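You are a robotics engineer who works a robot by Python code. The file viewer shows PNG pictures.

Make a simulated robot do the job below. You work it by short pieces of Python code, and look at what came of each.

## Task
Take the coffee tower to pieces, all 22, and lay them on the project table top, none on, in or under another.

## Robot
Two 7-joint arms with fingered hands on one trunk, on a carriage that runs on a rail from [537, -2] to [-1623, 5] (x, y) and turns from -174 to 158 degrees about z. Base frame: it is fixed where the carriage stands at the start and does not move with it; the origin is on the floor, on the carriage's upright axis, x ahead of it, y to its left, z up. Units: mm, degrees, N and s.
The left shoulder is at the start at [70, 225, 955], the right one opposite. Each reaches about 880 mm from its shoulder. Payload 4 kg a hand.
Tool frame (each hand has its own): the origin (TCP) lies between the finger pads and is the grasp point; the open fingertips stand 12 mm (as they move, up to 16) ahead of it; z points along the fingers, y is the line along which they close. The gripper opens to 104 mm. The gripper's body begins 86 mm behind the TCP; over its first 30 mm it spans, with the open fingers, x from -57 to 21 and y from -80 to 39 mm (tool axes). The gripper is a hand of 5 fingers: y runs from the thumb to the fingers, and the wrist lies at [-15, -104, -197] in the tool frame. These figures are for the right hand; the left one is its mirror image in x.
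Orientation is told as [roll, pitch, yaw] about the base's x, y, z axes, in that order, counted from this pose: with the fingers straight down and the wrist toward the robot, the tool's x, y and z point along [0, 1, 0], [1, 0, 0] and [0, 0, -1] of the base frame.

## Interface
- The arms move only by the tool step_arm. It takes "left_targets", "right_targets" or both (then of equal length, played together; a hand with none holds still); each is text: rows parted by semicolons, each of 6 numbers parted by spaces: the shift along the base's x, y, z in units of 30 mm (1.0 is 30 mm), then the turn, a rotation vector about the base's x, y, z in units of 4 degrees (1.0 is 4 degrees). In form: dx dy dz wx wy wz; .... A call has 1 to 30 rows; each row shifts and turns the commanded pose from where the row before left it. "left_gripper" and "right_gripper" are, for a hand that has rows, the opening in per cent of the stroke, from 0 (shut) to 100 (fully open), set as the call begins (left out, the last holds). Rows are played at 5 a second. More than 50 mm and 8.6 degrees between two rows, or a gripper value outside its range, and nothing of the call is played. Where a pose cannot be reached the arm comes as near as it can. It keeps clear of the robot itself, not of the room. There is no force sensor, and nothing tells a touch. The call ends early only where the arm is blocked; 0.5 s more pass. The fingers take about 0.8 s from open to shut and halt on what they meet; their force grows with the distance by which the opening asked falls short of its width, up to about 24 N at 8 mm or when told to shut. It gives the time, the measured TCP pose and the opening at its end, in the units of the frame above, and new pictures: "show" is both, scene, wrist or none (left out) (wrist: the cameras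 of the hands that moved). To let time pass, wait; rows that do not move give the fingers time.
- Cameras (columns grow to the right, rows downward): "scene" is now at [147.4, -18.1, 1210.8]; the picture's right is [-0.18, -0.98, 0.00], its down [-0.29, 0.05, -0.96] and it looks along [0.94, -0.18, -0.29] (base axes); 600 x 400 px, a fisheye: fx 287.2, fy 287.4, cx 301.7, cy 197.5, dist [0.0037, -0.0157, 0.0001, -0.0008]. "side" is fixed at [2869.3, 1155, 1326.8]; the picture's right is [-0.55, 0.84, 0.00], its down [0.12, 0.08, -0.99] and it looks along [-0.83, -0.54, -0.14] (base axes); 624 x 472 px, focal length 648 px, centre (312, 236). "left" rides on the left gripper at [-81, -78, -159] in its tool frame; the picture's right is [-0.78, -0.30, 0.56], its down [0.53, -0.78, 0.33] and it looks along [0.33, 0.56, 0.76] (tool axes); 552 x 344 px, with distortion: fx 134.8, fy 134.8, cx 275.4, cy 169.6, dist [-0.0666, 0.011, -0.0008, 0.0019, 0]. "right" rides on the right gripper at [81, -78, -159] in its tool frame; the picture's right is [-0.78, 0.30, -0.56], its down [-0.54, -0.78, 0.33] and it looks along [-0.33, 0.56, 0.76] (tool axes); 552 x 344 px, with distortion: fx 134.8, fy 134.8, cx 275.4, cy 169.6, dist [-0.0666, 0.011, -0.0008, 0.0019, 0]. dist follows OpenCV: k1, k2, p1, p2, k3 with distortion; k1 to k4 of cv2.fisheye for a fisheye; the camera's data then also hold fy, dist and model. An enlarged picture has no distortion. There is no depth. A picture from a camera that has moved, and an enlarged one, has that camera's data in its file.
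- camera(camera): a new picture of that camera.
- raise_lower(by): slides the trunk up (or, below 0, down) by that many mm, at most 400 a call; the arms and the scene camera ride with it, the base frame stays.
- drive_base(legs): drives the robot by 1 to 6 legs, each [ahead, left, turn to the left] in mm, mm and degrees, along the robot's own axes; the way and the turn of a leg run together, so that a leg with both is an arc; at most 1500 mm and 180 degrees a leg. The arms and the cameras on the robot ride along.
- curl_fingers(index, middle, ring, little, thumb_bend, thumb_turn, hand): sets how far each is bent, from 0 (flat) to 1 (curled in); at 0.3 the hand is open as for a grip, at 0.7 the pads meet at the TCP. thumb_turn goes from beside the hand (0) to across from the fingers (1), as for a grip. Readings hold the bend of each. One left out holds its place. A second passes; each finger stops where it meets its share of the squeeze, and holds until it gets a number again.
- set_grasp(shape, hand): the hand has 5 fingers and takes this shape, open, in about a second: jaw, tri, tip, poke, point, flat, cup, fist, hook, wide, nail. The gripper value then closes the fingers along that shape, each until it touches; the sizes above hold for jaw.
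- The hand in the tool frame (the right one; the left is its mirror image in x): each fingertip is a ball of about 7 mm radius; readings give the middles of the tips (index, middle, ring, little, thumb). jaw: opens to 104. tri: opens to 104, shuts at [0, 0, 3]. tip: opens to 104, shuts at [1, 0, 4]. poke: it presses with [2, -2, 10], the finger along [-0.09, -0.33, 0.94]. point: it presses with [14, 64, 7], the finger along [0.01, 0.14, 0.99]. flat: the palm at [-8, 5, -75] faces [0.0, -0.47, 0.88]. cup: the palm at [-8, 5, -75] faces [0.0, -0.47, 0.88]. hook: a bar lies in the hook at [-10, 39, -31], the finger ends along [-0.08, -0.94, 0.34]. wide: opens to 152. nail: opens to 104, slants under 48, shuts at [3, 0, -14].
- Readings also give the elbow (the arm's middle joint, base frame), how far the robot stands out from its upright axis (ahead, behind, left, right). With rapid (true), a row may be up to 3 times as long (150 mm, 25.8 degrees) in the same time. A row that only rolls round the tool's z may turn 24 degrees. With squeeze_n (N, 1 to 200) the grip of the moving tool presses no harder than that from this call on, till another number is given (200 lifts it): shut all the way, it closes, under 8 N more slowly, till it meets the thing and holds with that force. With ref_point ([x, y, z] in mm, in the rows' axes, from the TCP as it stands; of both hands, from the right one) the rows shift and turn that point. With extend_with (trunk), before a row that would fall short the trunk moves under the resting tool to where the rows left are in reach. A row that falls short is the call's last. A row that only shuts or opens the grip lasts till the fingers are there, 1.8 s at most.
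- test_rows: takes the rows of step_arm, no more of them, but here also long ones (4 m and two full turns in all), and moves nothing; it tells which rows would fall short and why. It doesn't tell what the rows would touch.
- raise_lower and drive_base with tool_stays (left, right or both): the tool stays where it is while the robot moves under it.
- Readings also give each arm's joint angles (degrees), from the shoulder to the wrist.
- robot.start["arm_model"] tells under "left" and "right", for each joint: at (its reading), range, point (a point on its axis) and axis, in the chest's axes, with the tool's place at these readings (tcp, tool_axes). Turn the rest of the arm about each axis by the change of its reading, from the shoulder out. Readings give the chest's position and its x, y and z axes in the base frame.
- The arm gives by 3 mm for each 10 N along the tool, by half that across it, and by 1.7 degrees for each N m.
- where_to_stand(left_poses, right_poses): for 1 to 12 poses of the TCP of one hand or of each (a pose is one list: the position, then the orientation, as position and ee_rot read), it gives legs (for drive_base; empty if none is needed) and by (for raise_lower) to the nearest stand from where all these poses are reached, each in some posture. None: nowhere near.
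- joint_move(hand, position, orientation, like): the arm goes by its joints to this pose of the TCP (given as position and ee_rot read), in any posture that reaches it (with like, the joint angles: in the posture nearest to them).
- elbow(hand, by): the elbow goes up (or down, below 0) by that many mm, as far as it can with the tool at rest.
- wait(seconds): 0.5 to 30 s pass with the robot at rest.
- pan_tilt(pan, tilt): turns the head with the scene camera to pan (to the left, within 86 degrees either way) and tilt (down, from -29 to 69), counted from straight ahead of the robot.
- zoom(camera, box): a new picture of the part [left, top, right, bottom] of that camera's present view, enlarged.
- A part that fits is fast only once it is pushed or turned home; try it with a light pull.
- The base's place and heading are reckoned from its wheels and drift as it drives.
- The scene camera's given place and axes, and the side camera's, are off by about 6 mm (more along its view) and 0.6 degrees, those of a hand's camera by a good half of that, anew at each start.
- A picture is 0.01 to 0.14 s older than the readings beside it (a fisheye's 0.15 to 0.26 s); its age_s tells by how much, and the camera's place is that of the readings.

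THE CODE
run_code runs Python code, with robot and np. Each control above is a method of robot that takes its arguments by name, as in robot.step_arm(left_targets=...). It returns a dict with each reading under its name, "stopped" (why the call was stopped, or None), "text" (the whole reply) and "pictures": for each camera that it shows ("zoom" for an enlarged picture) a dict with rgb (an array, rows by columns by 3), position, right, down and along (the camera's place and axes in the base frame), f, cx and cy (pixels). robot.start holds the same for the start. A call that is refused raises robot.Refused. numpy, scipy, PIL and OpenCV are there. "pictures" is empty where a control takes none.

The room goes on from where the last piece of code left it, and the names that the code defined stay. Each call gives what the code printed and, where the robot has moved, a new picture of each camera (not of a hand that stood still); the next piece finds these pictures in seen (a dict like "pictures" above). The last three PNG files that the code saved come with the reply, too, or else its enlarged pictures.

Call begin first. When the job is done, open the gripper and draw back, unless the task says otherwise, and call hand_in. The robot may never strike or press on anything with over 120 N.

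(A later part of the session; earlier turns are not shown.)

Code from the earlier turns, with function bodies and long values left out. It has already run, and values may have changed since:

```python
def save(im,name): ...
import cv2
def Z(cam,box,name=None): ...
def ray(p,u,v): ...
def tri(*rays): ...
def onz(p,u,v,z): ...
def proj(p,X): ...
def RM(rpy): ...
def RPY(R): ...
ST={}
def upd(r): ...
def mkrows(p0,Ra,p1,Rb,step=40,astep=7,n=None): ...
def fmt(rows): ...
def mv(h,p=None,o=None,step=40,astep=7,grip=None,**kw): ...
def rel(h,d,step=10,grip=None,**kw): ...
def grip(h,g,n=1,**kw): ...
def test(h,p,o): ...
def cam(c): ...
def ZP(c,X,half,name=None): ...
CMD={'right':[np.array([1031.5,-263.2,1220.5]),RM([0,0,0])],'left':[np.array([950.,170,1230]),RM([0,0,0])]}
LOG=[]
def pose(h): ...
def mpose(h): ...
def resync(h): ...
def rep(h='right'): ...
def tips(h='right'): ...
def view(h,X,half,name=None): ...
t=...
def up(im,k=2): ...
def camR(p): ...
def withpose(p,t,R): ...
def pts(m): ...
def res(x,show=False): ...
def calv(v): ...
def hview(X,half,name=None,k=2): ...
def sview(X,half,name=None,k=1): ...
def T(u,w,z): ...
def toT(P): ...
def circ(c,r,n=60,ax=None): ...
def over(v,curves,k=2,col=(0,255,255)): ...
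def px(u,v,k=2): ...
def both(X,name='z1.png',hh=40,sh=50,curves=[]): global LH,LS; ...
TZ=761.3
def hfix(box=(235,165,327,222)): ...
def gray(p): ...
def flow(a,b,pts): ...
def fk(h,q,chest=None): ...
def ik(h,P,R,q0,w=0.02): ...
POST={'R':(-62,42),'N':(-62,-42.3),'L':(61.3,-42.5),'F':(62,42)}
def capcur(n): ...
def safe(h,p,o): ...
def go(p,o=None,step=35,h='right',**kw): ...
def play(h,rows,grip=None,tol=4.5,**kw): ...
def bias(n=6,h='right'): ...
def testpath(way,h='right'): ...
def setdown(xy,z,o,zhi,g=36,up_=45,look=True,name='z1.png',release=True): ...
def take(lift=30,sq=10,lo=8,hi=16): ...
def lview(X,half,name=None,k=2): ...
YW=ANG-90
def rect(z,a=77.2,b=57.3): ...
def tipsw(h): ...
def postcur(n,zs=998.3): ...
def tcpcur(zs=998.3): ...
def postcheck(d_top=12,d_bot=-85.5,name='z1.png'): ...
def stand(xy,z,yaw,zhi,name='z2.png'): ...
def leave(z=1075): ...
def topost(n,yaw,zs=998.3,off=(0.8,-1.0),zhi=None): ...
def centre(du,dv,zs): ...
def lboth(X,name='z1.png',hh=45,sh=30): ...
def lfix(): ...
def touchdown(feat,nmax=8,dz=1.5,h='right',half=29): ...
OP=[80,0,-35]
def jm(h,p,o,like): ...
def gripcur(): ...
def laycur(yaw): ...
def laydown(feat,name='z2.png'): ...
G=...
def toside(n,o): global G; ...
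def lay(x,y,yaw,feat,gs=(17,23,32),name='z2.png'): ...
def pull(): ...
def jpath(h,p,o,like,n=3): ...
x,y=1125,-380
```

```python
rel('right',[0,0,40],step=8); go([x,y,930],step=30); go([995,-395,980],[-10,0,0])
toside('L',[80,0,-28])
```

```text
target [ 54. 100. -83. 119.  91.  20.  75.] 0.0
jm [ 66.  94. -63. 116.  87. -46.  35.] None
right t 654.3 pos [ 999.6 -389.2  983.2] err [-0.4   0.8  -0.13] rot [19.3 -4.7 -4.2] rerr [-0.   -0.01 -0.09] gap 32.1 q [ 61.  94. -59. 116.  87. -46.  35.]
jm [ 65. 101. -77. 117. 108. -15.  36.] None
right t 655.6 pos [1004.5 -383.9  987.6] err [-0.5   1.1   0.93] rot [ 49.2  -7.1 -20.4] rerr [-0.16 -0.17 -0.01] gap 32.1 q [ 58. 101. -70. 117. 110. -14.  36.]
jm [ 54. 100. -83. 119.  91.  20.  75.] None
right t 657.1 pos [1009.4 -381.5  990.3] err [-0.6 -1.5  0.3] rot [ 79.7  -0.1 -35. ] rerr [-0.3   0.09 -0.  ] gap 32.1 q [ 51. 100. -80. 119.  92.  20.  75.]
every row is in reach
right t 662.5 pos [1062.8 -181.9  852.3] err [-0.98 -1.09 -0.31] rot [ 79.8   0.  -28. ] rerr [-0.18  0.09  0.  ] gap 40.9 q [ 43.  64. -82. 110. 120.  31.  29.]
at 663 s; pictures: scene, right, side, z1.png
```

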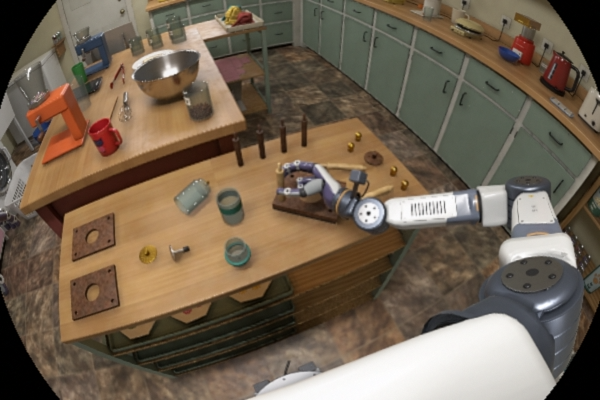

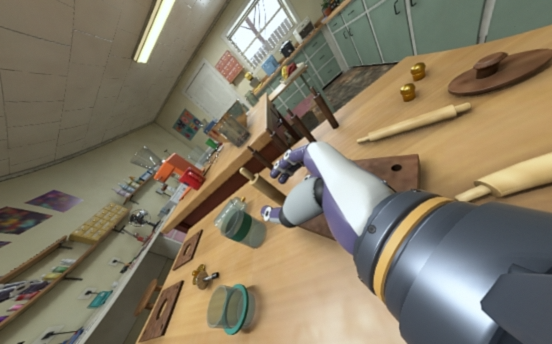

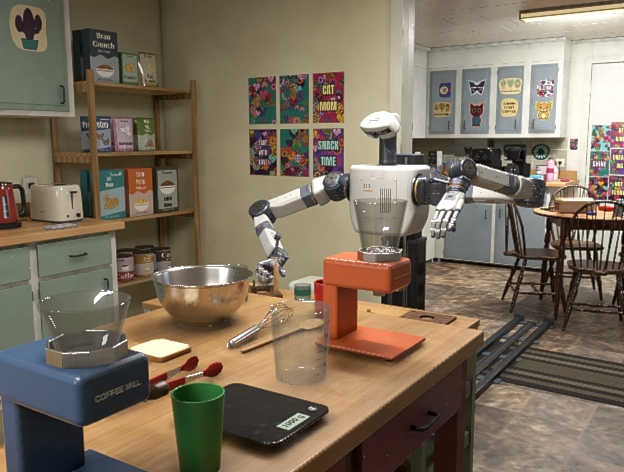

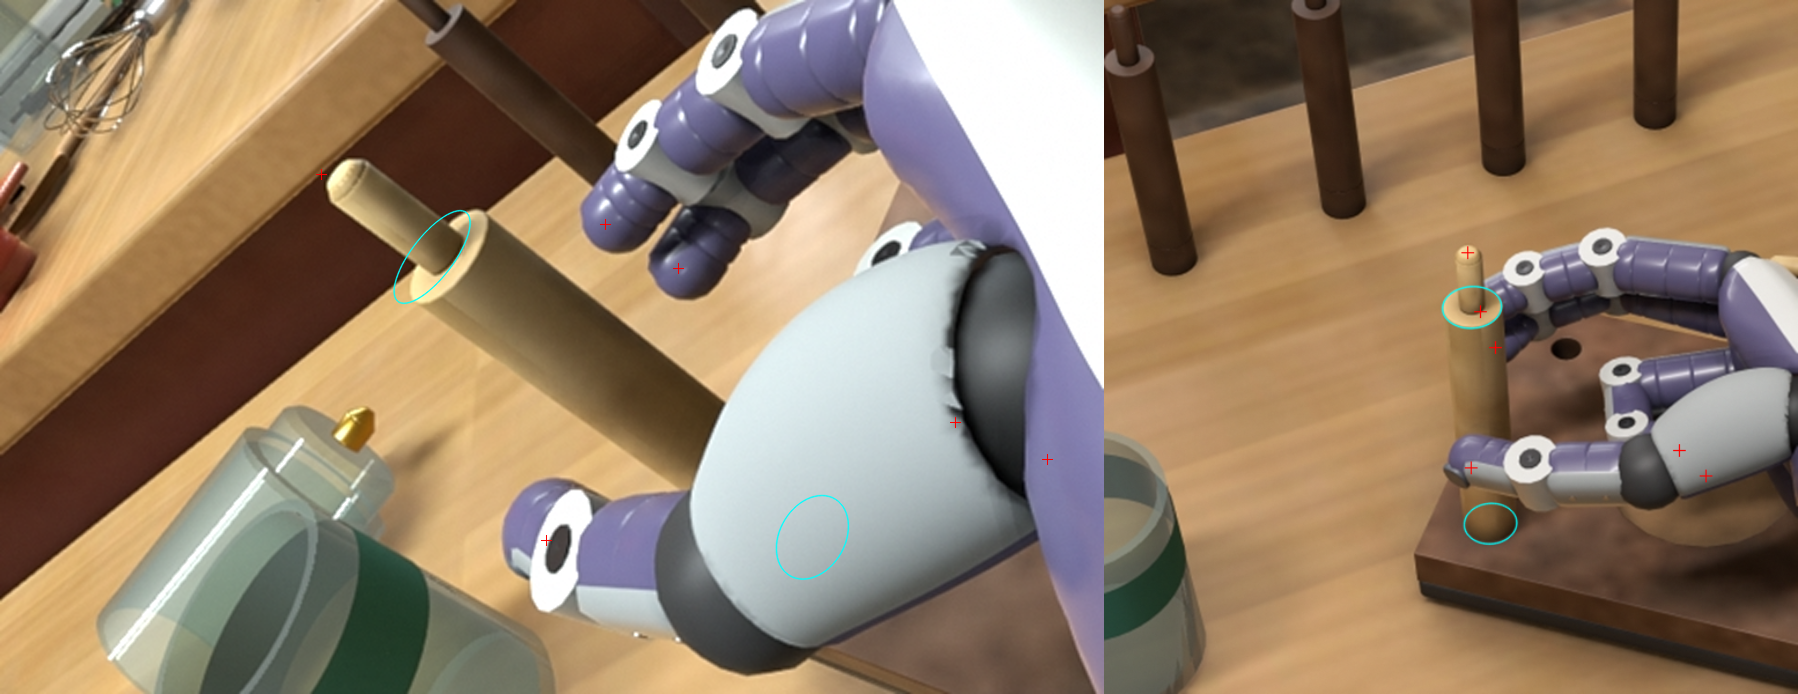

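```python
go([950,520,1060],h='left')
pull(); go([975,-383,1010],step=25)
jpath('right',[995,-395,980],[-10,0,0],[78,85,-72,120,64,-72,38])
x,y=962,175
t=testpath([([1010,-100,950],[-10,0,15]),([x,y,930],[-10,0,18]),([x,y,760],None)]); print(t)
if t.startswith('every'):
    go([1010,-100,950],[-10,0,15]); go([x,y,930],[-10,0,18]); print(ST['right_elbow']); lay(x,y,18,[1060,190,770])
```

```text
left t 663.9 pos [ 951.2  524.9 1059.2] err [ 1.2  4.9 -0.8] rot [0.2 0.2 0. ] rerr [ 0.2  0.2 -0. ] gap 137.8 q [ 84.  98. -63. 105.  91. -73.   8.]
Traceback (most recent call last):
  File "code87", line 1, in <module>
    go([950,520,1060],h='left')
    ~~^^^^^^^^^^^^^^^^^^^^^^^^^
  File "code22", line 5, in go
    safe(h,p,pose(h)[1] if o is None else o); return mv(h,p,o,step=step,**kw)
                                                     ~~^^^^^^^^^^^^^^^^^^^^^^
  File "code6", line 26, in mv
    return play(h,mkrows(p0,Ra,p0 if p is None else p,Rb,step,astep),grip,**kw)
  File "code24", line 14, in play
    rep(h); raise RuntimeError('move not as planned: %s'%r['stopped'])
            ^^^^^^^^^^^^^^^^^^^^^^^^^^^^^^^^^^^^^^^^^^^^^^^^^^^^^^^^^^
RuntimeError: move not as planned: None
at 664 s; pictures: scene, left, side
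```

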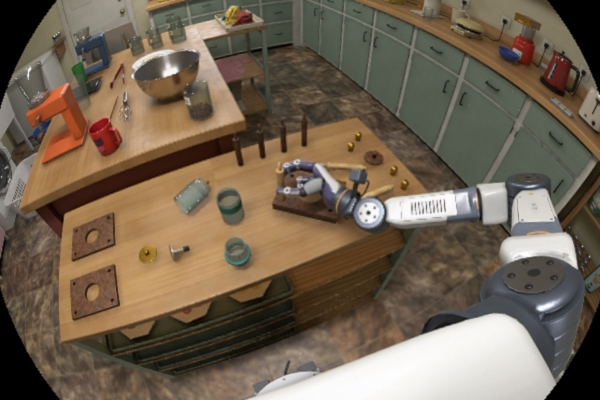

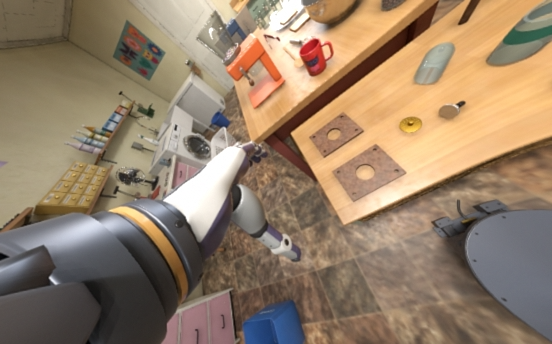

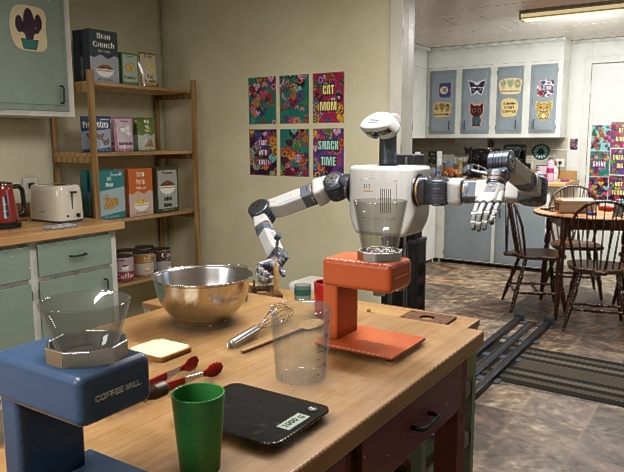

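```python
print([l[2] for l in LOG if l[0]=='left'][-5:])
CMD['left'][0]+=np.array([0.7,3.7,-0.3])
pull(); go([975,-383,1010],step=25)
jpath('right',[995,-395,980],[-10,0,0],[78,85,-72,120,64,-72,38])
x,y=962,175
t=testpath([([1010,-100,950],[-10,0,15]),([x,y,930],[-10,0,18]),([x,y,760],None)]); print(t)
if t.startswith('every'):
    go([1010,-100,950],[-10,0,15]); go([x,y,930],[-10,0,18]); print(ST['right_elbow']); lay(x,y,18,[1060,190,770])
```

```text
[array([1.4, 2.7, 0.3]), array([1.1, 2.9, 0. ]), array([-0.6,  1.5,  1.5]), array([ 1.1,  3.8, -0.8]), array([ 1.2,  4.9, -0.8])]
right t 668.7 pos [1062.8 -182.2  881.2] err [-0.98 -1.39 -1.41] rot [ 79.9   0.  -27.8] rerr [-0.09  0.05  0.2 ] gap 13.8 q [ 48.  66. -84. 114. 127.  31.  24.]
   tri 13.8 [[8.9, 14.7, 3.6], [-9.2, 14.0, 3.8], [-24.0, -4.1, -65.6], [-36.6, -5.8, -70.5], [-0.2, -13.8, 2.9]] [0.65, 0.65, 1.0, 1.0, 0.65, 1.0]
target [ 80.  83. -71. 123.  63. -75.  38.] 0.0
refused 0.33 1 [ 982. -387. 1000.]
jm [ 27. 112. -55. 120.  59.  15. 103.] None
right t 674.9 pos [ 980.  -384.9 1003.7] err [ 1.   0.5 -0.3] rot [ 62.9  -3.  -25.6] rerr [0.02 0.04 0.11] gap 13.6 q [ 27. 112. -55. 120.  57.  15. 104.]
jm [ 44. 108. -57. 126.  65. -15.  80.] None
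right t 676.2 pos [ 984.6 -389.2  995.5] err [ 0.27 -0.6  -0.5 ] rot [ 40.6  -9.5 -24.3] rerr [-0.24  0.04  0.15] gap 13.0 q [ 43. 108. -56. 126.  65. -15.  80.]
jm [ 63.  97. -61. 125.  68. -48.  57.] None
right t 677.6 pos [ 990.4 -390.9  988.3] err [0.73 0.9  0.3 ] rot [ 16.1  -8.7 -13.7] rerr [-0.13 -0.06  0.12] gap 13.0 q [ 58.  97. -56. 125.  69. -48.  57.]
jm [ 80.  83. -71. 123.  63. -75.  38.] None
right t 679.0 pos [ 994.2 -395.5  979.9] err [-0.8 -0.5 -0.1] rot [-10.    0.2   0.1] rerr [-0.   0.2  0.1] gap 12.2 q [ 66.  82. -57. 122.  62. -76.  37.]
every row is in reach
[907.5, -151.9, 1112.5]
right t 686.2 pos [961.5 175.3 781.6] err [-0.5  0.3 -0.4] rot [-10.1  -0.1  18.1] rerr [-0.06 -0.13  0.1 ] gap 12.1 q [ 64.  -8. -93.  88.  26. -90.  75.]
   tri 12.1 [[8.6, 12.6, 4.7], [-9.4, 13.0, 3.1], [-24.0, -4.1, -65.6], [-36.6, -5.8, -70.5], [-0.5, -13.3, 2.6]] [0.66, 0.66, 1.0, 1.0, 0.66, 1.0]
 z 780.5 read 780.5 moved 0.48 gap 12.1
True
at 692 s; pictures: scene, right, side, z2.png
```

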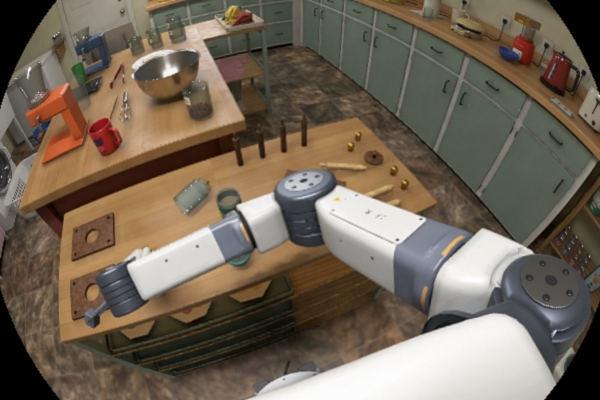

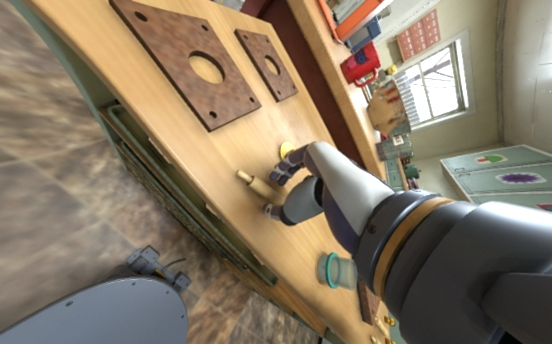

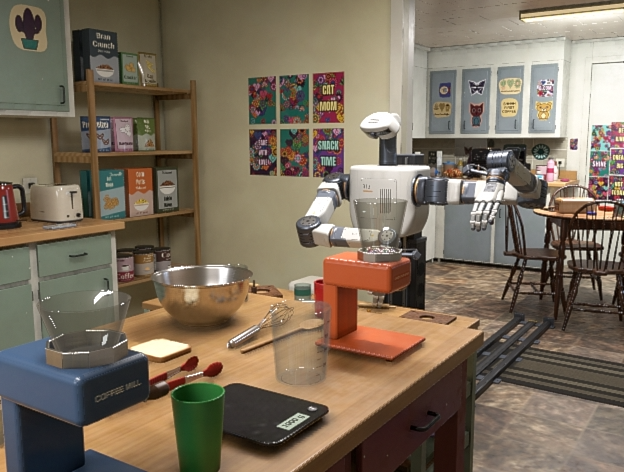

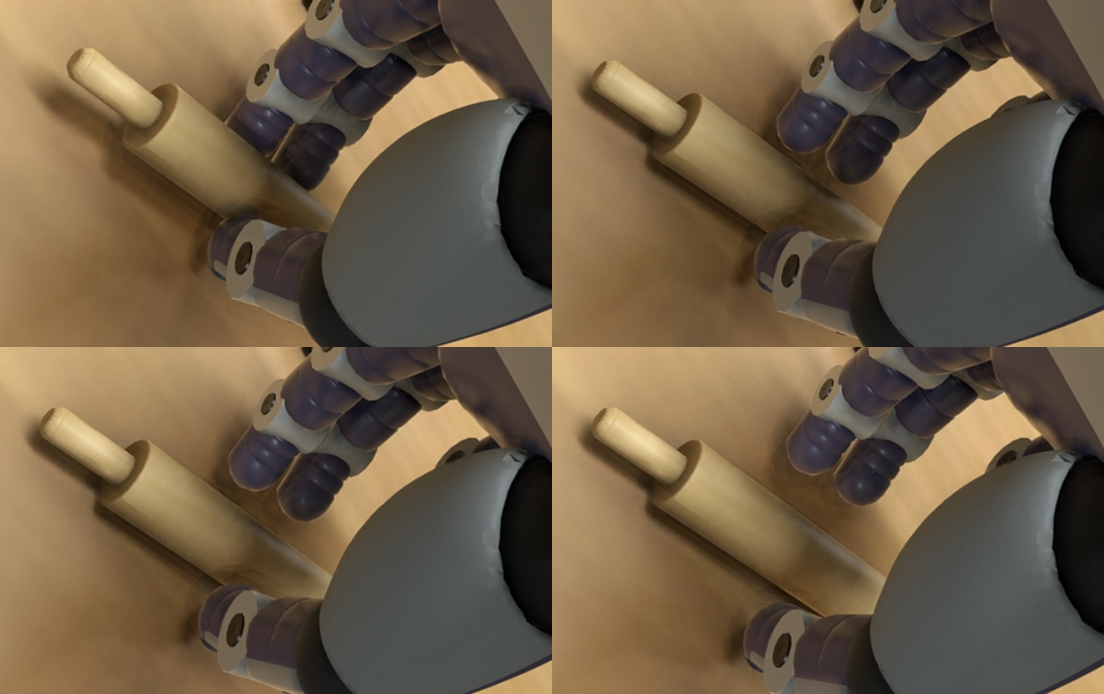

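```python
rel('right',[0,0,40],step=8); go([x,y,930],step=30); go([1010,-100,950],[-10,0,10]); go([1030,-470,950],[-10,0,0])
print(testpath([([1020,-440,850],[-35,-15,10])]))
go([1020,-440,850],[-35,-15,10],step=20); rep()
cur=[rect(789.2,81.2,61.3),rect(773,81.2,61.3),rect(TZ,80,60)]
both(T(0,0,780),curves=[],hh=45,sh=40)
save(np.hstack([over(LH,cur),cv2.resize(over(LS,cur,1),(694,694))]),'z2.png')
hview(T(-81,-61,775),29,'z3.png')
```

```text
every row is in reach
right t 701.4 pos [1018.8 -439.3  850.9] err [-1.2  0.7  0.9] rot [-34.9 -15.   10.1] rerr [0.1  0.02 0.13] gap 30.4 q [ 60.  82. -88. 123.   3. -60.  59.]
at 701 s; pictures: scene, right, side, z1.png, z2.png, z3.png
```

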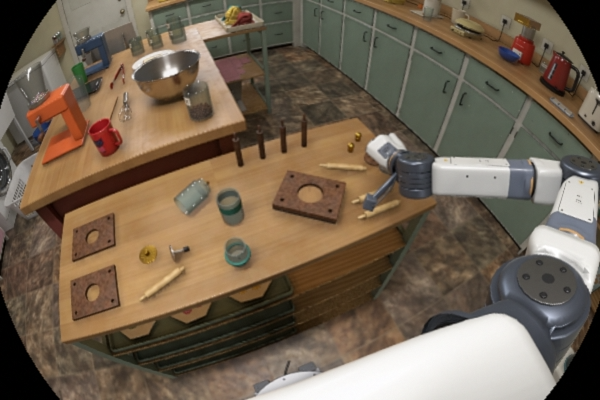

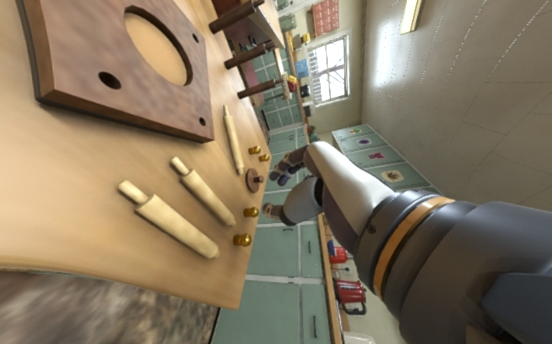

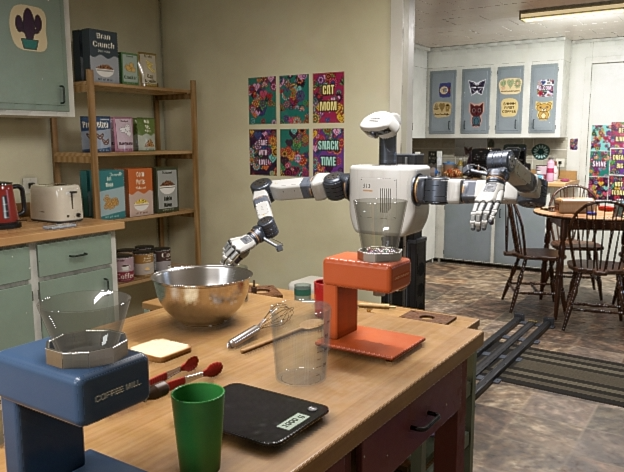

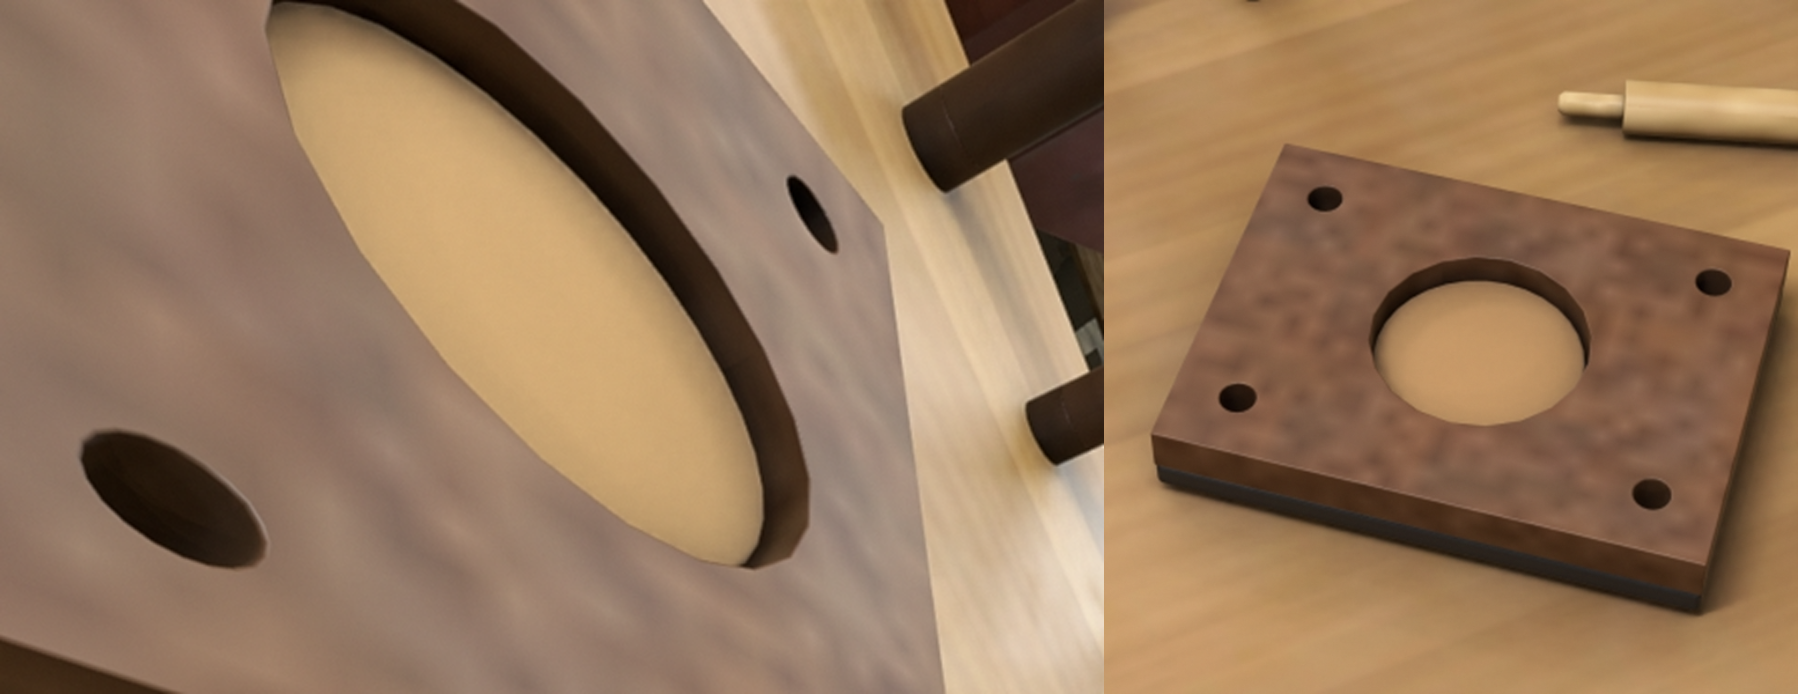

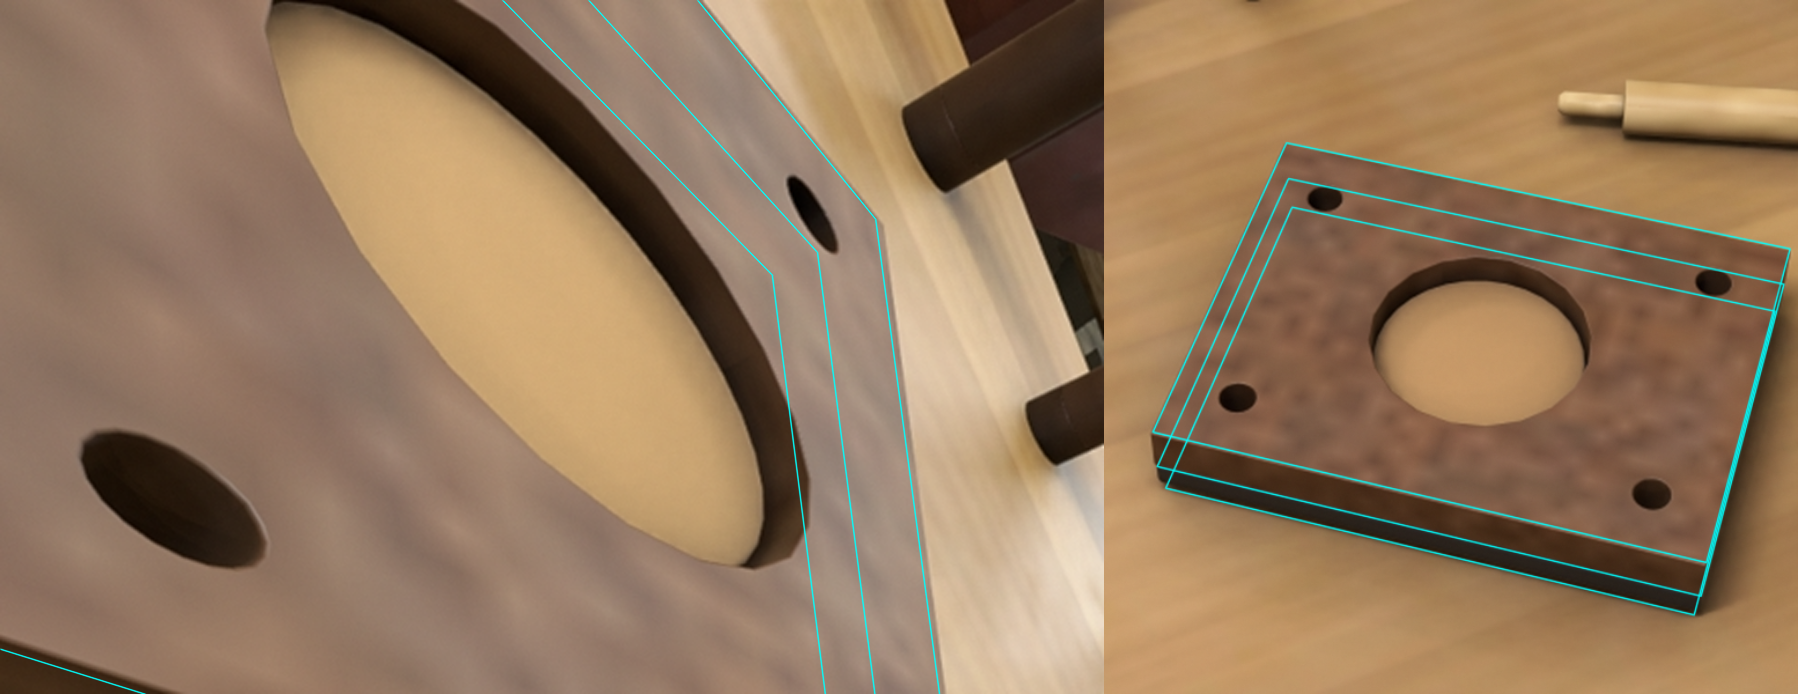

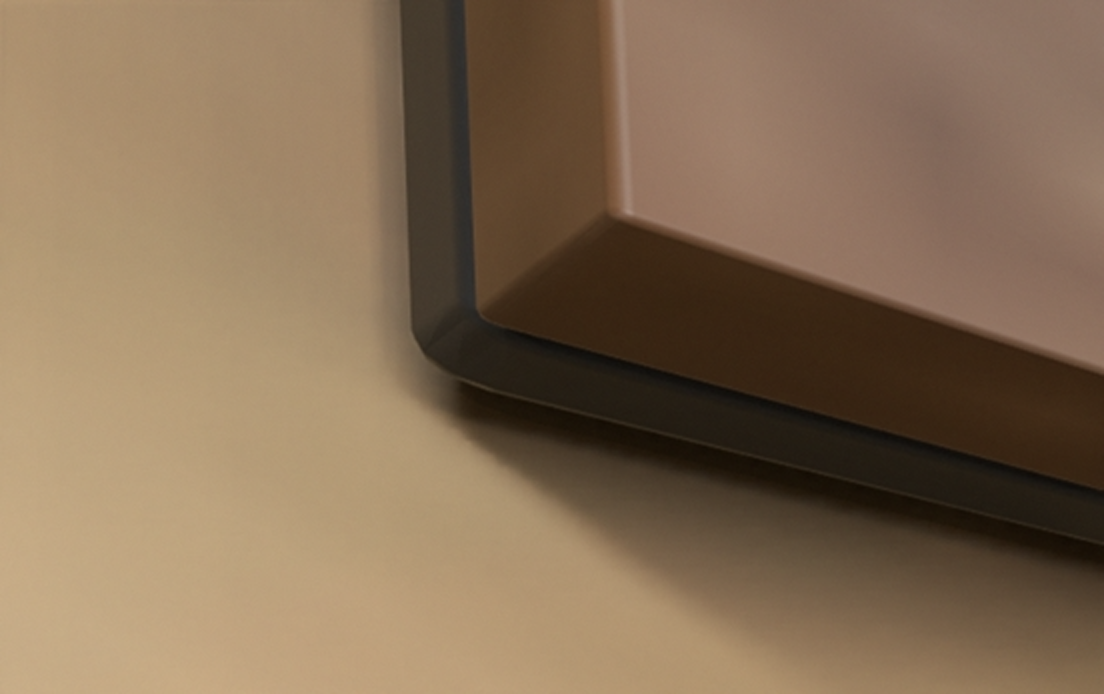

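```python
import inspect
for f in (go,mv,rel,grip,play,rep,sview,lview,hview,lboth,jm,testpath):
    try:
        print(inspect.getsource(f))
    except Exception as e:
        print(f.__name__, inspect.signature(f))
rep('right'); rep('left')
Z('side',[200,215,320,305],'s1')
sview(T(0,0,785),120,'s2')
```

```text
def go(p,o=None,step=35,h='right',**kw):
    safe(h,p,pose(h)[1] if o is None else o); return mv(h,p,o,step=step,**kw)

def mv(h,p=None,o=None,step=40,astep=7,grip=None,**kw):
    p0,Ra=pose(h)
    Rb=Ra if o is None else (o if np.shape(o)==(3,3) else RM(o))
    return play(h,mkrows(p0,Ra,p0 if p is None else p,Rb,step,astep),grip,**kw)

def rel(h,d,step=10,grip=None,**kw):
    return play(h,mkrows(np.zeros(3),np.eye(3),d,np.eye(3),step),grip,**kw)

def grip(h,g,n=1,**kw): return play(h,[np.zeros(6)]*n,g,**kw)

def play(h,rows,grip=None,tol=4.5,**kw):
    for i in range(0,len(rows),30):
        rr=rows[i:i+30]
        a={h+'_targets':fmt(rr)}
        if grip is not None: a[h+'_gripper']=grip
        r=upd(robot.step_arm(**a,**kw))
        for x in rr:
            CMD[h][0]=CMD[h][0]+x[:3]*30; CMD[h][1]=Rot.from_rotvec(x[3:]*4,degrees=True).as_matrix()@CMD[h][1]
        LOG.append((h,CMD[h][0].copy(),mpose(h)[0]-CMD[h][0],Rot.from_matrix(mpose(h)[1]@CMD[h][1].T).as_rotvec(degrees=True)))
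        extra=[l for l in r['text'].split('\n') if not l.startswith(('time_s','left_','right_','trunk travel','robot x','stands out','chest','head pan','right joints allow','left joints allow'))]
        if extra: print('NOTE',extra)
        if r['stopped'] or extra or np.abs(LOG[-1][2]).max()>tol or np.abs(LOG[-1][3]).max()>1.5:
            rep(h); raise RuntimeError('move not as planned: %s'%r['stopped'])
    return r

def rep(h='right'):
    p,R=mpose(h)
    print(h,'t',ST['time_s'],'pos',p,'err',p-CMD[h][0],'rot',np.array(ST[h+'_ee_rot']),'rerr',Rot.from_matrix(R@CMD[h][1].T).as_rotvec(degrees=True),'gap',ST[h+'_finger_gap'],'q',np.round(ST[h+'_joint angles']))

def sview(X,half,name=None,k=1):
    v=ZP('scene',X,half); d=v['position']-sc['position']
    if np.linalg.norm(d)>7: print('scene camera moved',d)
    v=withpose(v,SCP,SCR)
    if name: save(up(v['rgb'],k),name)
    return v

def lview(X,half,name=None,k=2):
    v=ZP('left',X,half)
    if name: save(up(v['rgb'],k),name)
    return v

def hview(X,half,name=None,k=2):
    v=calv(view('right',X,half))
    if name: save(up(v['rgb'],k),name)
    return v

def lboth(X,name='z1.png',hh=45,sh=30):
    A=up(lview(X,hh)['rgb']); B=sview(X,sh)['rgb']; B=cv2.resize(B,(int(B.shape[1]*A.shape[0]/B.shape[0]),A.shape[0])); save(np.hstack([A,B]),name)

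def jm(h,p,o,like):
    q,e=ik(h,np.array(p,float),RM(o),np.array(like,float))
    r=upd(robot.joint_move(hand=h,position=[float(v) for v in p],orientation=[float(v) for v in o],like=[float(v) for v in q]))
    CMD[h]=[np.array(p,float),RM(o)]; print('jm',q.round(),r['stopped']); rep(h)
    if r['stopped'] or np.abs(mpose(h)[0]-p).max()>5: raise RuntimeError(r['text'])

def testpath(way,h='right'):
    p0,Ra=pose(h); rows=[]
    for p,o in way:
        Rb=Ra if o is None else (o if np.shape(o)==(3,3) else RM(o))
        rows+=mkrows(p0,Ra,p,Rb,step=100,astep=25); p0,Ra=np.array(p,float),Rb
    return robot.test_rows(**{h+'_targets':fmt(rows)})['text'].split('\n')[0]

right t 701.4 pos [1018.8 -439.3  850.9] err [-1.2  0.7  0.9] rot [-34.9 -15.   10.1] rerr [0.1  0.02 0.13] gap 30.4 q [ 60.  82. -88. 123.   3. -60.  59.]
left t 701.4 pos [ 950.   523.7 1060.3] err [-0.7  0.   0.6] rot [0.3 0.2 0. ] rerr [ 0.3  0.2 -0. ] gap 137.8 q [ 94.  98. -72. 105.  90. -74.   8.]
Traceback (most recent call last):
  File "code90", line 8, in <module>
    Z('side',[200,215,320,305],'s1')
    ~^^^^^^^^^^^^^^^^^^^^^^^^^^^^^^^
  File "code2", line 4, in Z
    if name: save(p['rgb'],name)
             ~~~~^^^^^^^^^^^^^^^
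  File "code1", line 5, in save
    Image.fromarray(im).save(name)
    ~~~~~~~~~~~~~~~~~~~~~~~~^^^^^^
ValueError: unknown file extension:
at 701 s; pictures: 1109_zoom.png
```

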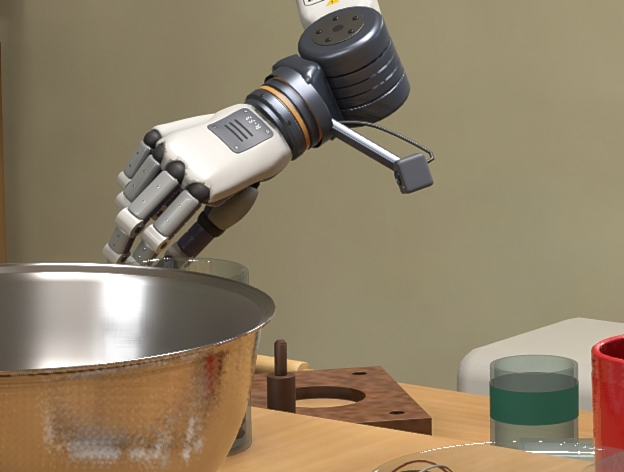

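```python
sview(T(0,0,785),120,'s2.png')
hview(T(0,0,785),110,'s3.png')
save(robot.camera(camera='scene')['pictures']['scene']['rgb'],'s4.png')
```

```text
at 701 s; pictures: s2.png, s3.png, s4.png
```

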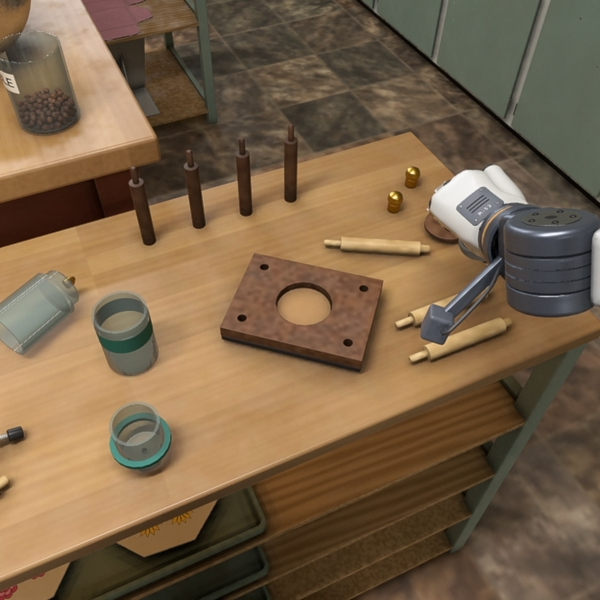

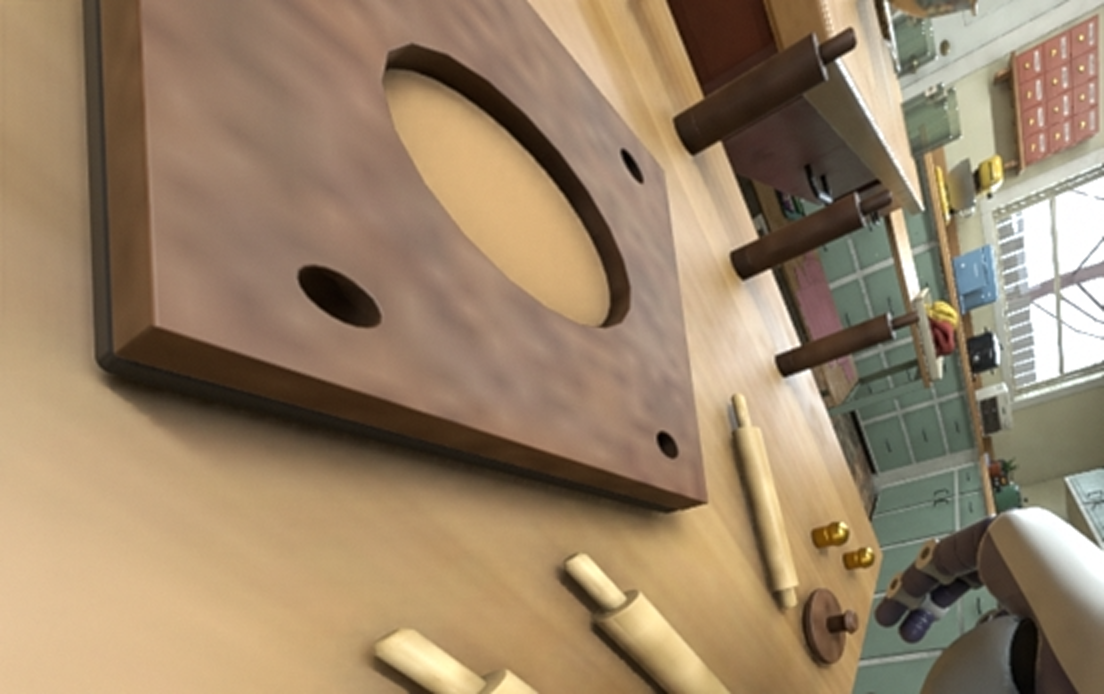

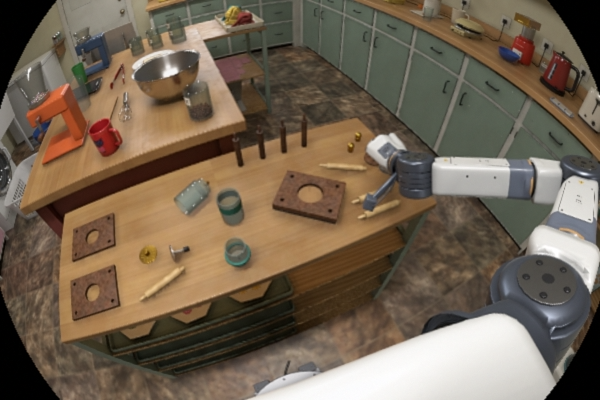

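```python
a=sview(T(0,0,785),35)['rgb']; b=sview([965,-30,790],30)['rgb']; c=sview([1085,-50,800],35)['rgb']; d=sview([1170,40,790],50)['rgb']
save(np.vstack([np.hstack([a,b]),np.hstack([c,d])]),'s2.png')
hview(T(0,0,782),45,'s3.png')
```

```text
at 701 s; pictures: s2.png, s3.png
```

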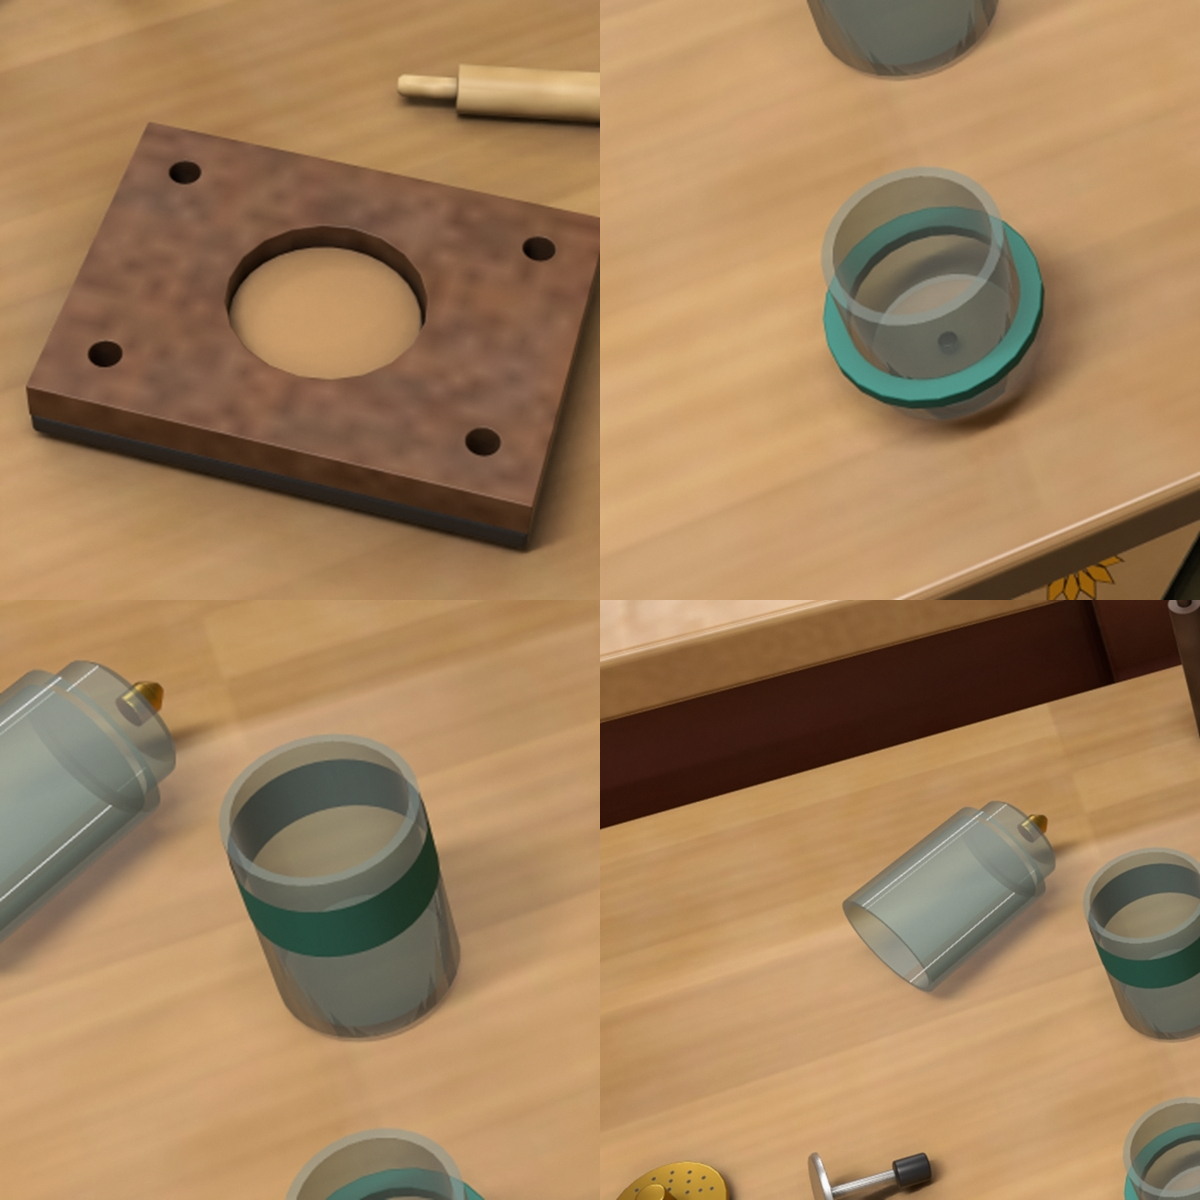

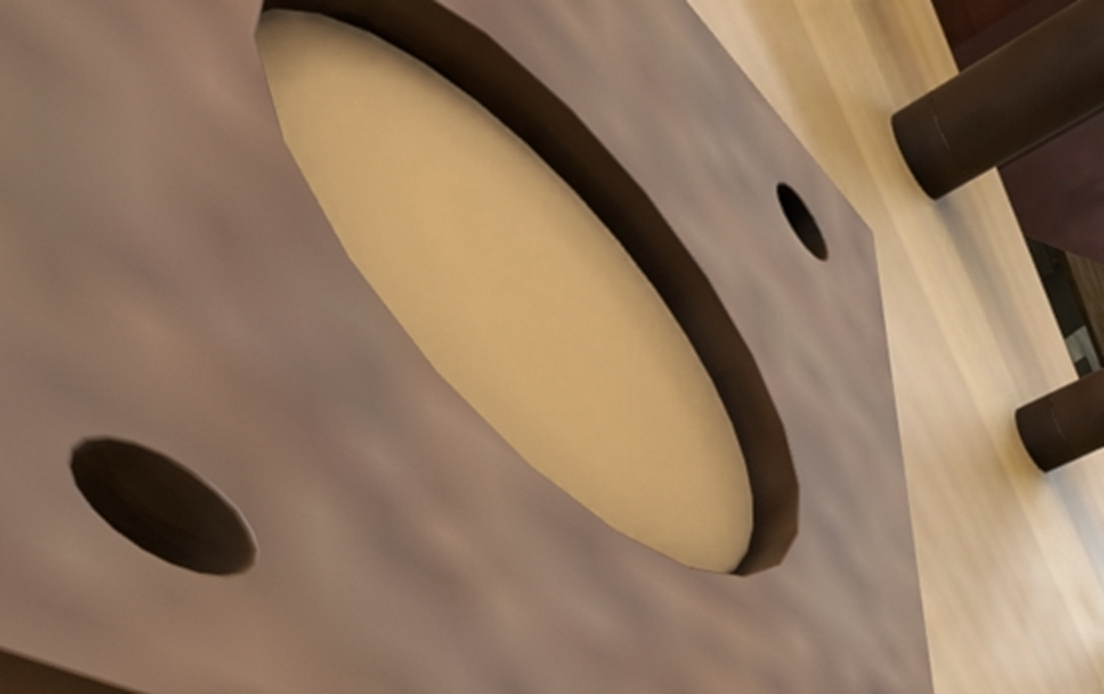

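```python
print(testpath([((1020,-440,960),None),((980,-580,1000),None)]))
go((1020,-440,960),h='right'); go((980,-580,1000),h='right'); rep('right')
print(testpath([((1000,100,1060),[0,0,-20]),(T(-4,0,960),[0,0,YW]),(T(-4,0,783),[0,0,YW])],'left'))
print(ST['left_elbow'] if 'left_elbow' in ST else [k for k in ST])
tips('left')
```

```text
every row is in reach
right t 704.2 pos [ 980.  -578.8 1000.7] err [-0.   1.2  0.7] rot [-34.8 -15.   10.1] rerr [0.19 0.03 0.15] gap 30.4 q [ 68. 106. -73. 118.  42. -40.  23.]
every row is in reach
[548.1, 562.8, 1143.5]
   wide 137.8 [[-5.7, 74.1, -8.3], [11.1, 75.5, -7.0], [27.0, 75.6, -11.2], [43.9, 72.2, -31.1], [-0.5, -75.5, -8.6]] [0.21, 0.21, 0.19, 0.09, 0.0, 1.0]
at 704 s; pictures: scene, right, side
```

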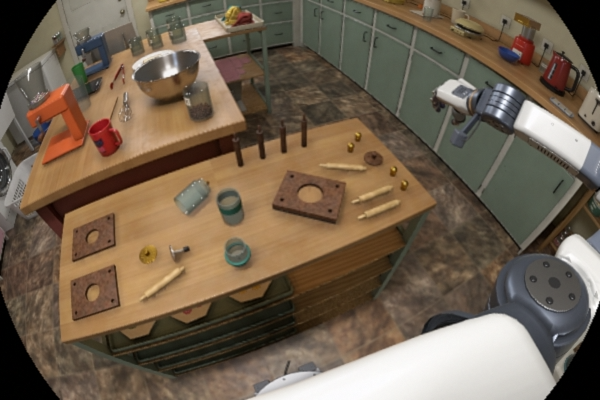

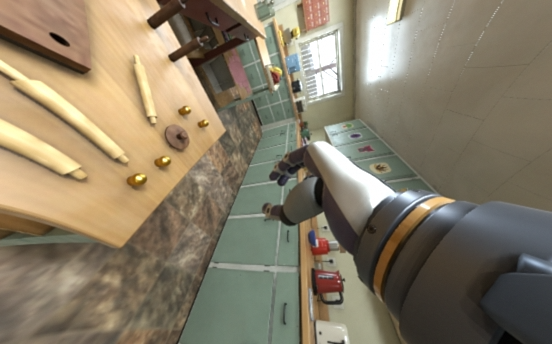

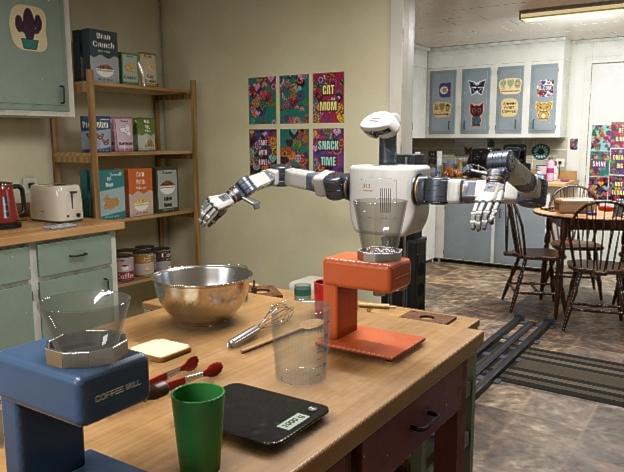

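```python
go((1000,100,1060),[0,0,-20],h='left',grip=95)
go(T(-3,0,960),[0,0,YW],h='left')
go(T(-3,0,815),[0,0,YW],h='left',step=25)
rep('left'); tips('left'); print(toT(mpose('left')[0]))
print([toT(t).round(1) for t in tipsw('left')])
lboth(T(0,0,790),'z1.png',hh=90,sh=55)
Z('side',[225,250,325,325],'z2.png')
```

```text
left t 711.5 pos [1054.6 -256.5  813.5] err [ 0.21 -2.72 -1.5 ] rot [  0.3   0.1 -41.5] rerr [ 0.29 -0.12 -0.36] gap 144.0 q [ 76. -13. -94.  62.  53. -54.  45.]
   wide 144.0 [[-6.6, 78.4, -11.0], [11.1, 79.8, -10.1], [26.9, 80.3, -13.9], [43.8, 71.8, -31.3], [-0.7, -80.6, -10.9]] [0.18, 0.18, 0.16, 0.07, 0.0, 1.0]
[ -4.91   1.95 813.5 ]
Traceback (most recent call last):
  File "code94", line 5, in <module>
    print([toT(t).round(1) for t in tipsw('left')])
           ~~~^^^
  File "code13", line 20, in toT
    def toT(P): P=np.array(P)-C; return np.array([P@U,P@W,P[2]])
                                                          ~^^^
IndexError: index 2 is out of bounds for axis 0 with size 1
at 712 s; pictures: scene, left, side
```

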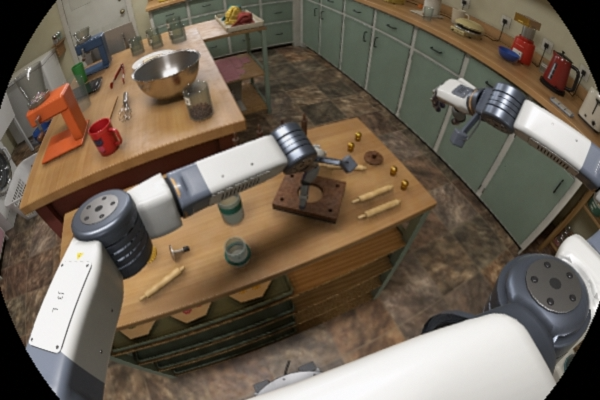

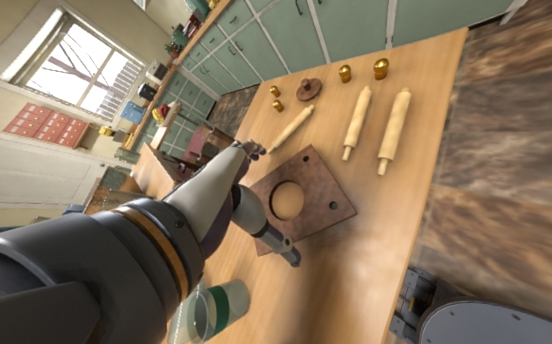

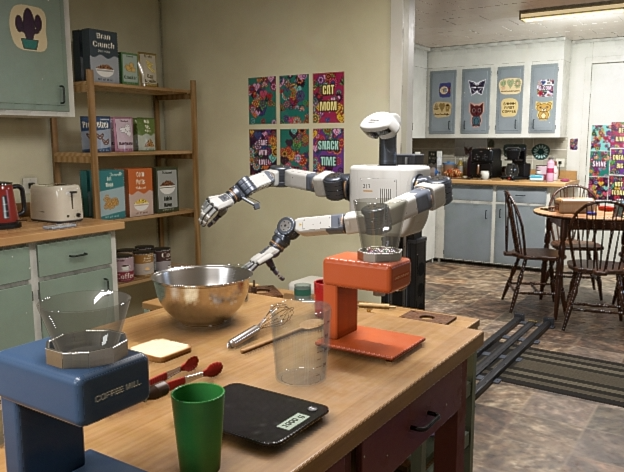

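```python
resync('left') if False else None
rel('left',np.array([0,0,-20.]),step=10)
rep('left'); print(toT(mpose('left')[0]))
p,R=mpose('left')
print([toT(p+R@np.array(t)).round(1) for t in ST['left_fingertips']] if 'left_fingertips' in ST else [k for k in ST if k.startswith('left')])
lboth(T(0,0,790),'z1.png',hh=90,sh=55)
Z('side',[225,250,325,325],'z2.png')
```

```text
left t 712.3 pos [1053.6 -255.7  793.4] err [-0.79 -1.92 -1.6 ] rot [  0.3   0.1 -41.5] rerr [ 0.29 -0.12 -0.36] gap 144.0 q [ 72. -13. -92.  60.  49. -54.  43.]
[ -4.97   0.67 793.4 ]
[array([-12.1,  79. , 804.2]), array([  5.6,  80.6, 803.4]), array([ 21.4,  81.2, 807.3]), array([ 38.2,  72.8, 824.8]), array([ -5.2, -79.9, 804.4])]
at 712 s; pictures: scene, left, side, z1.png, z2.png
```

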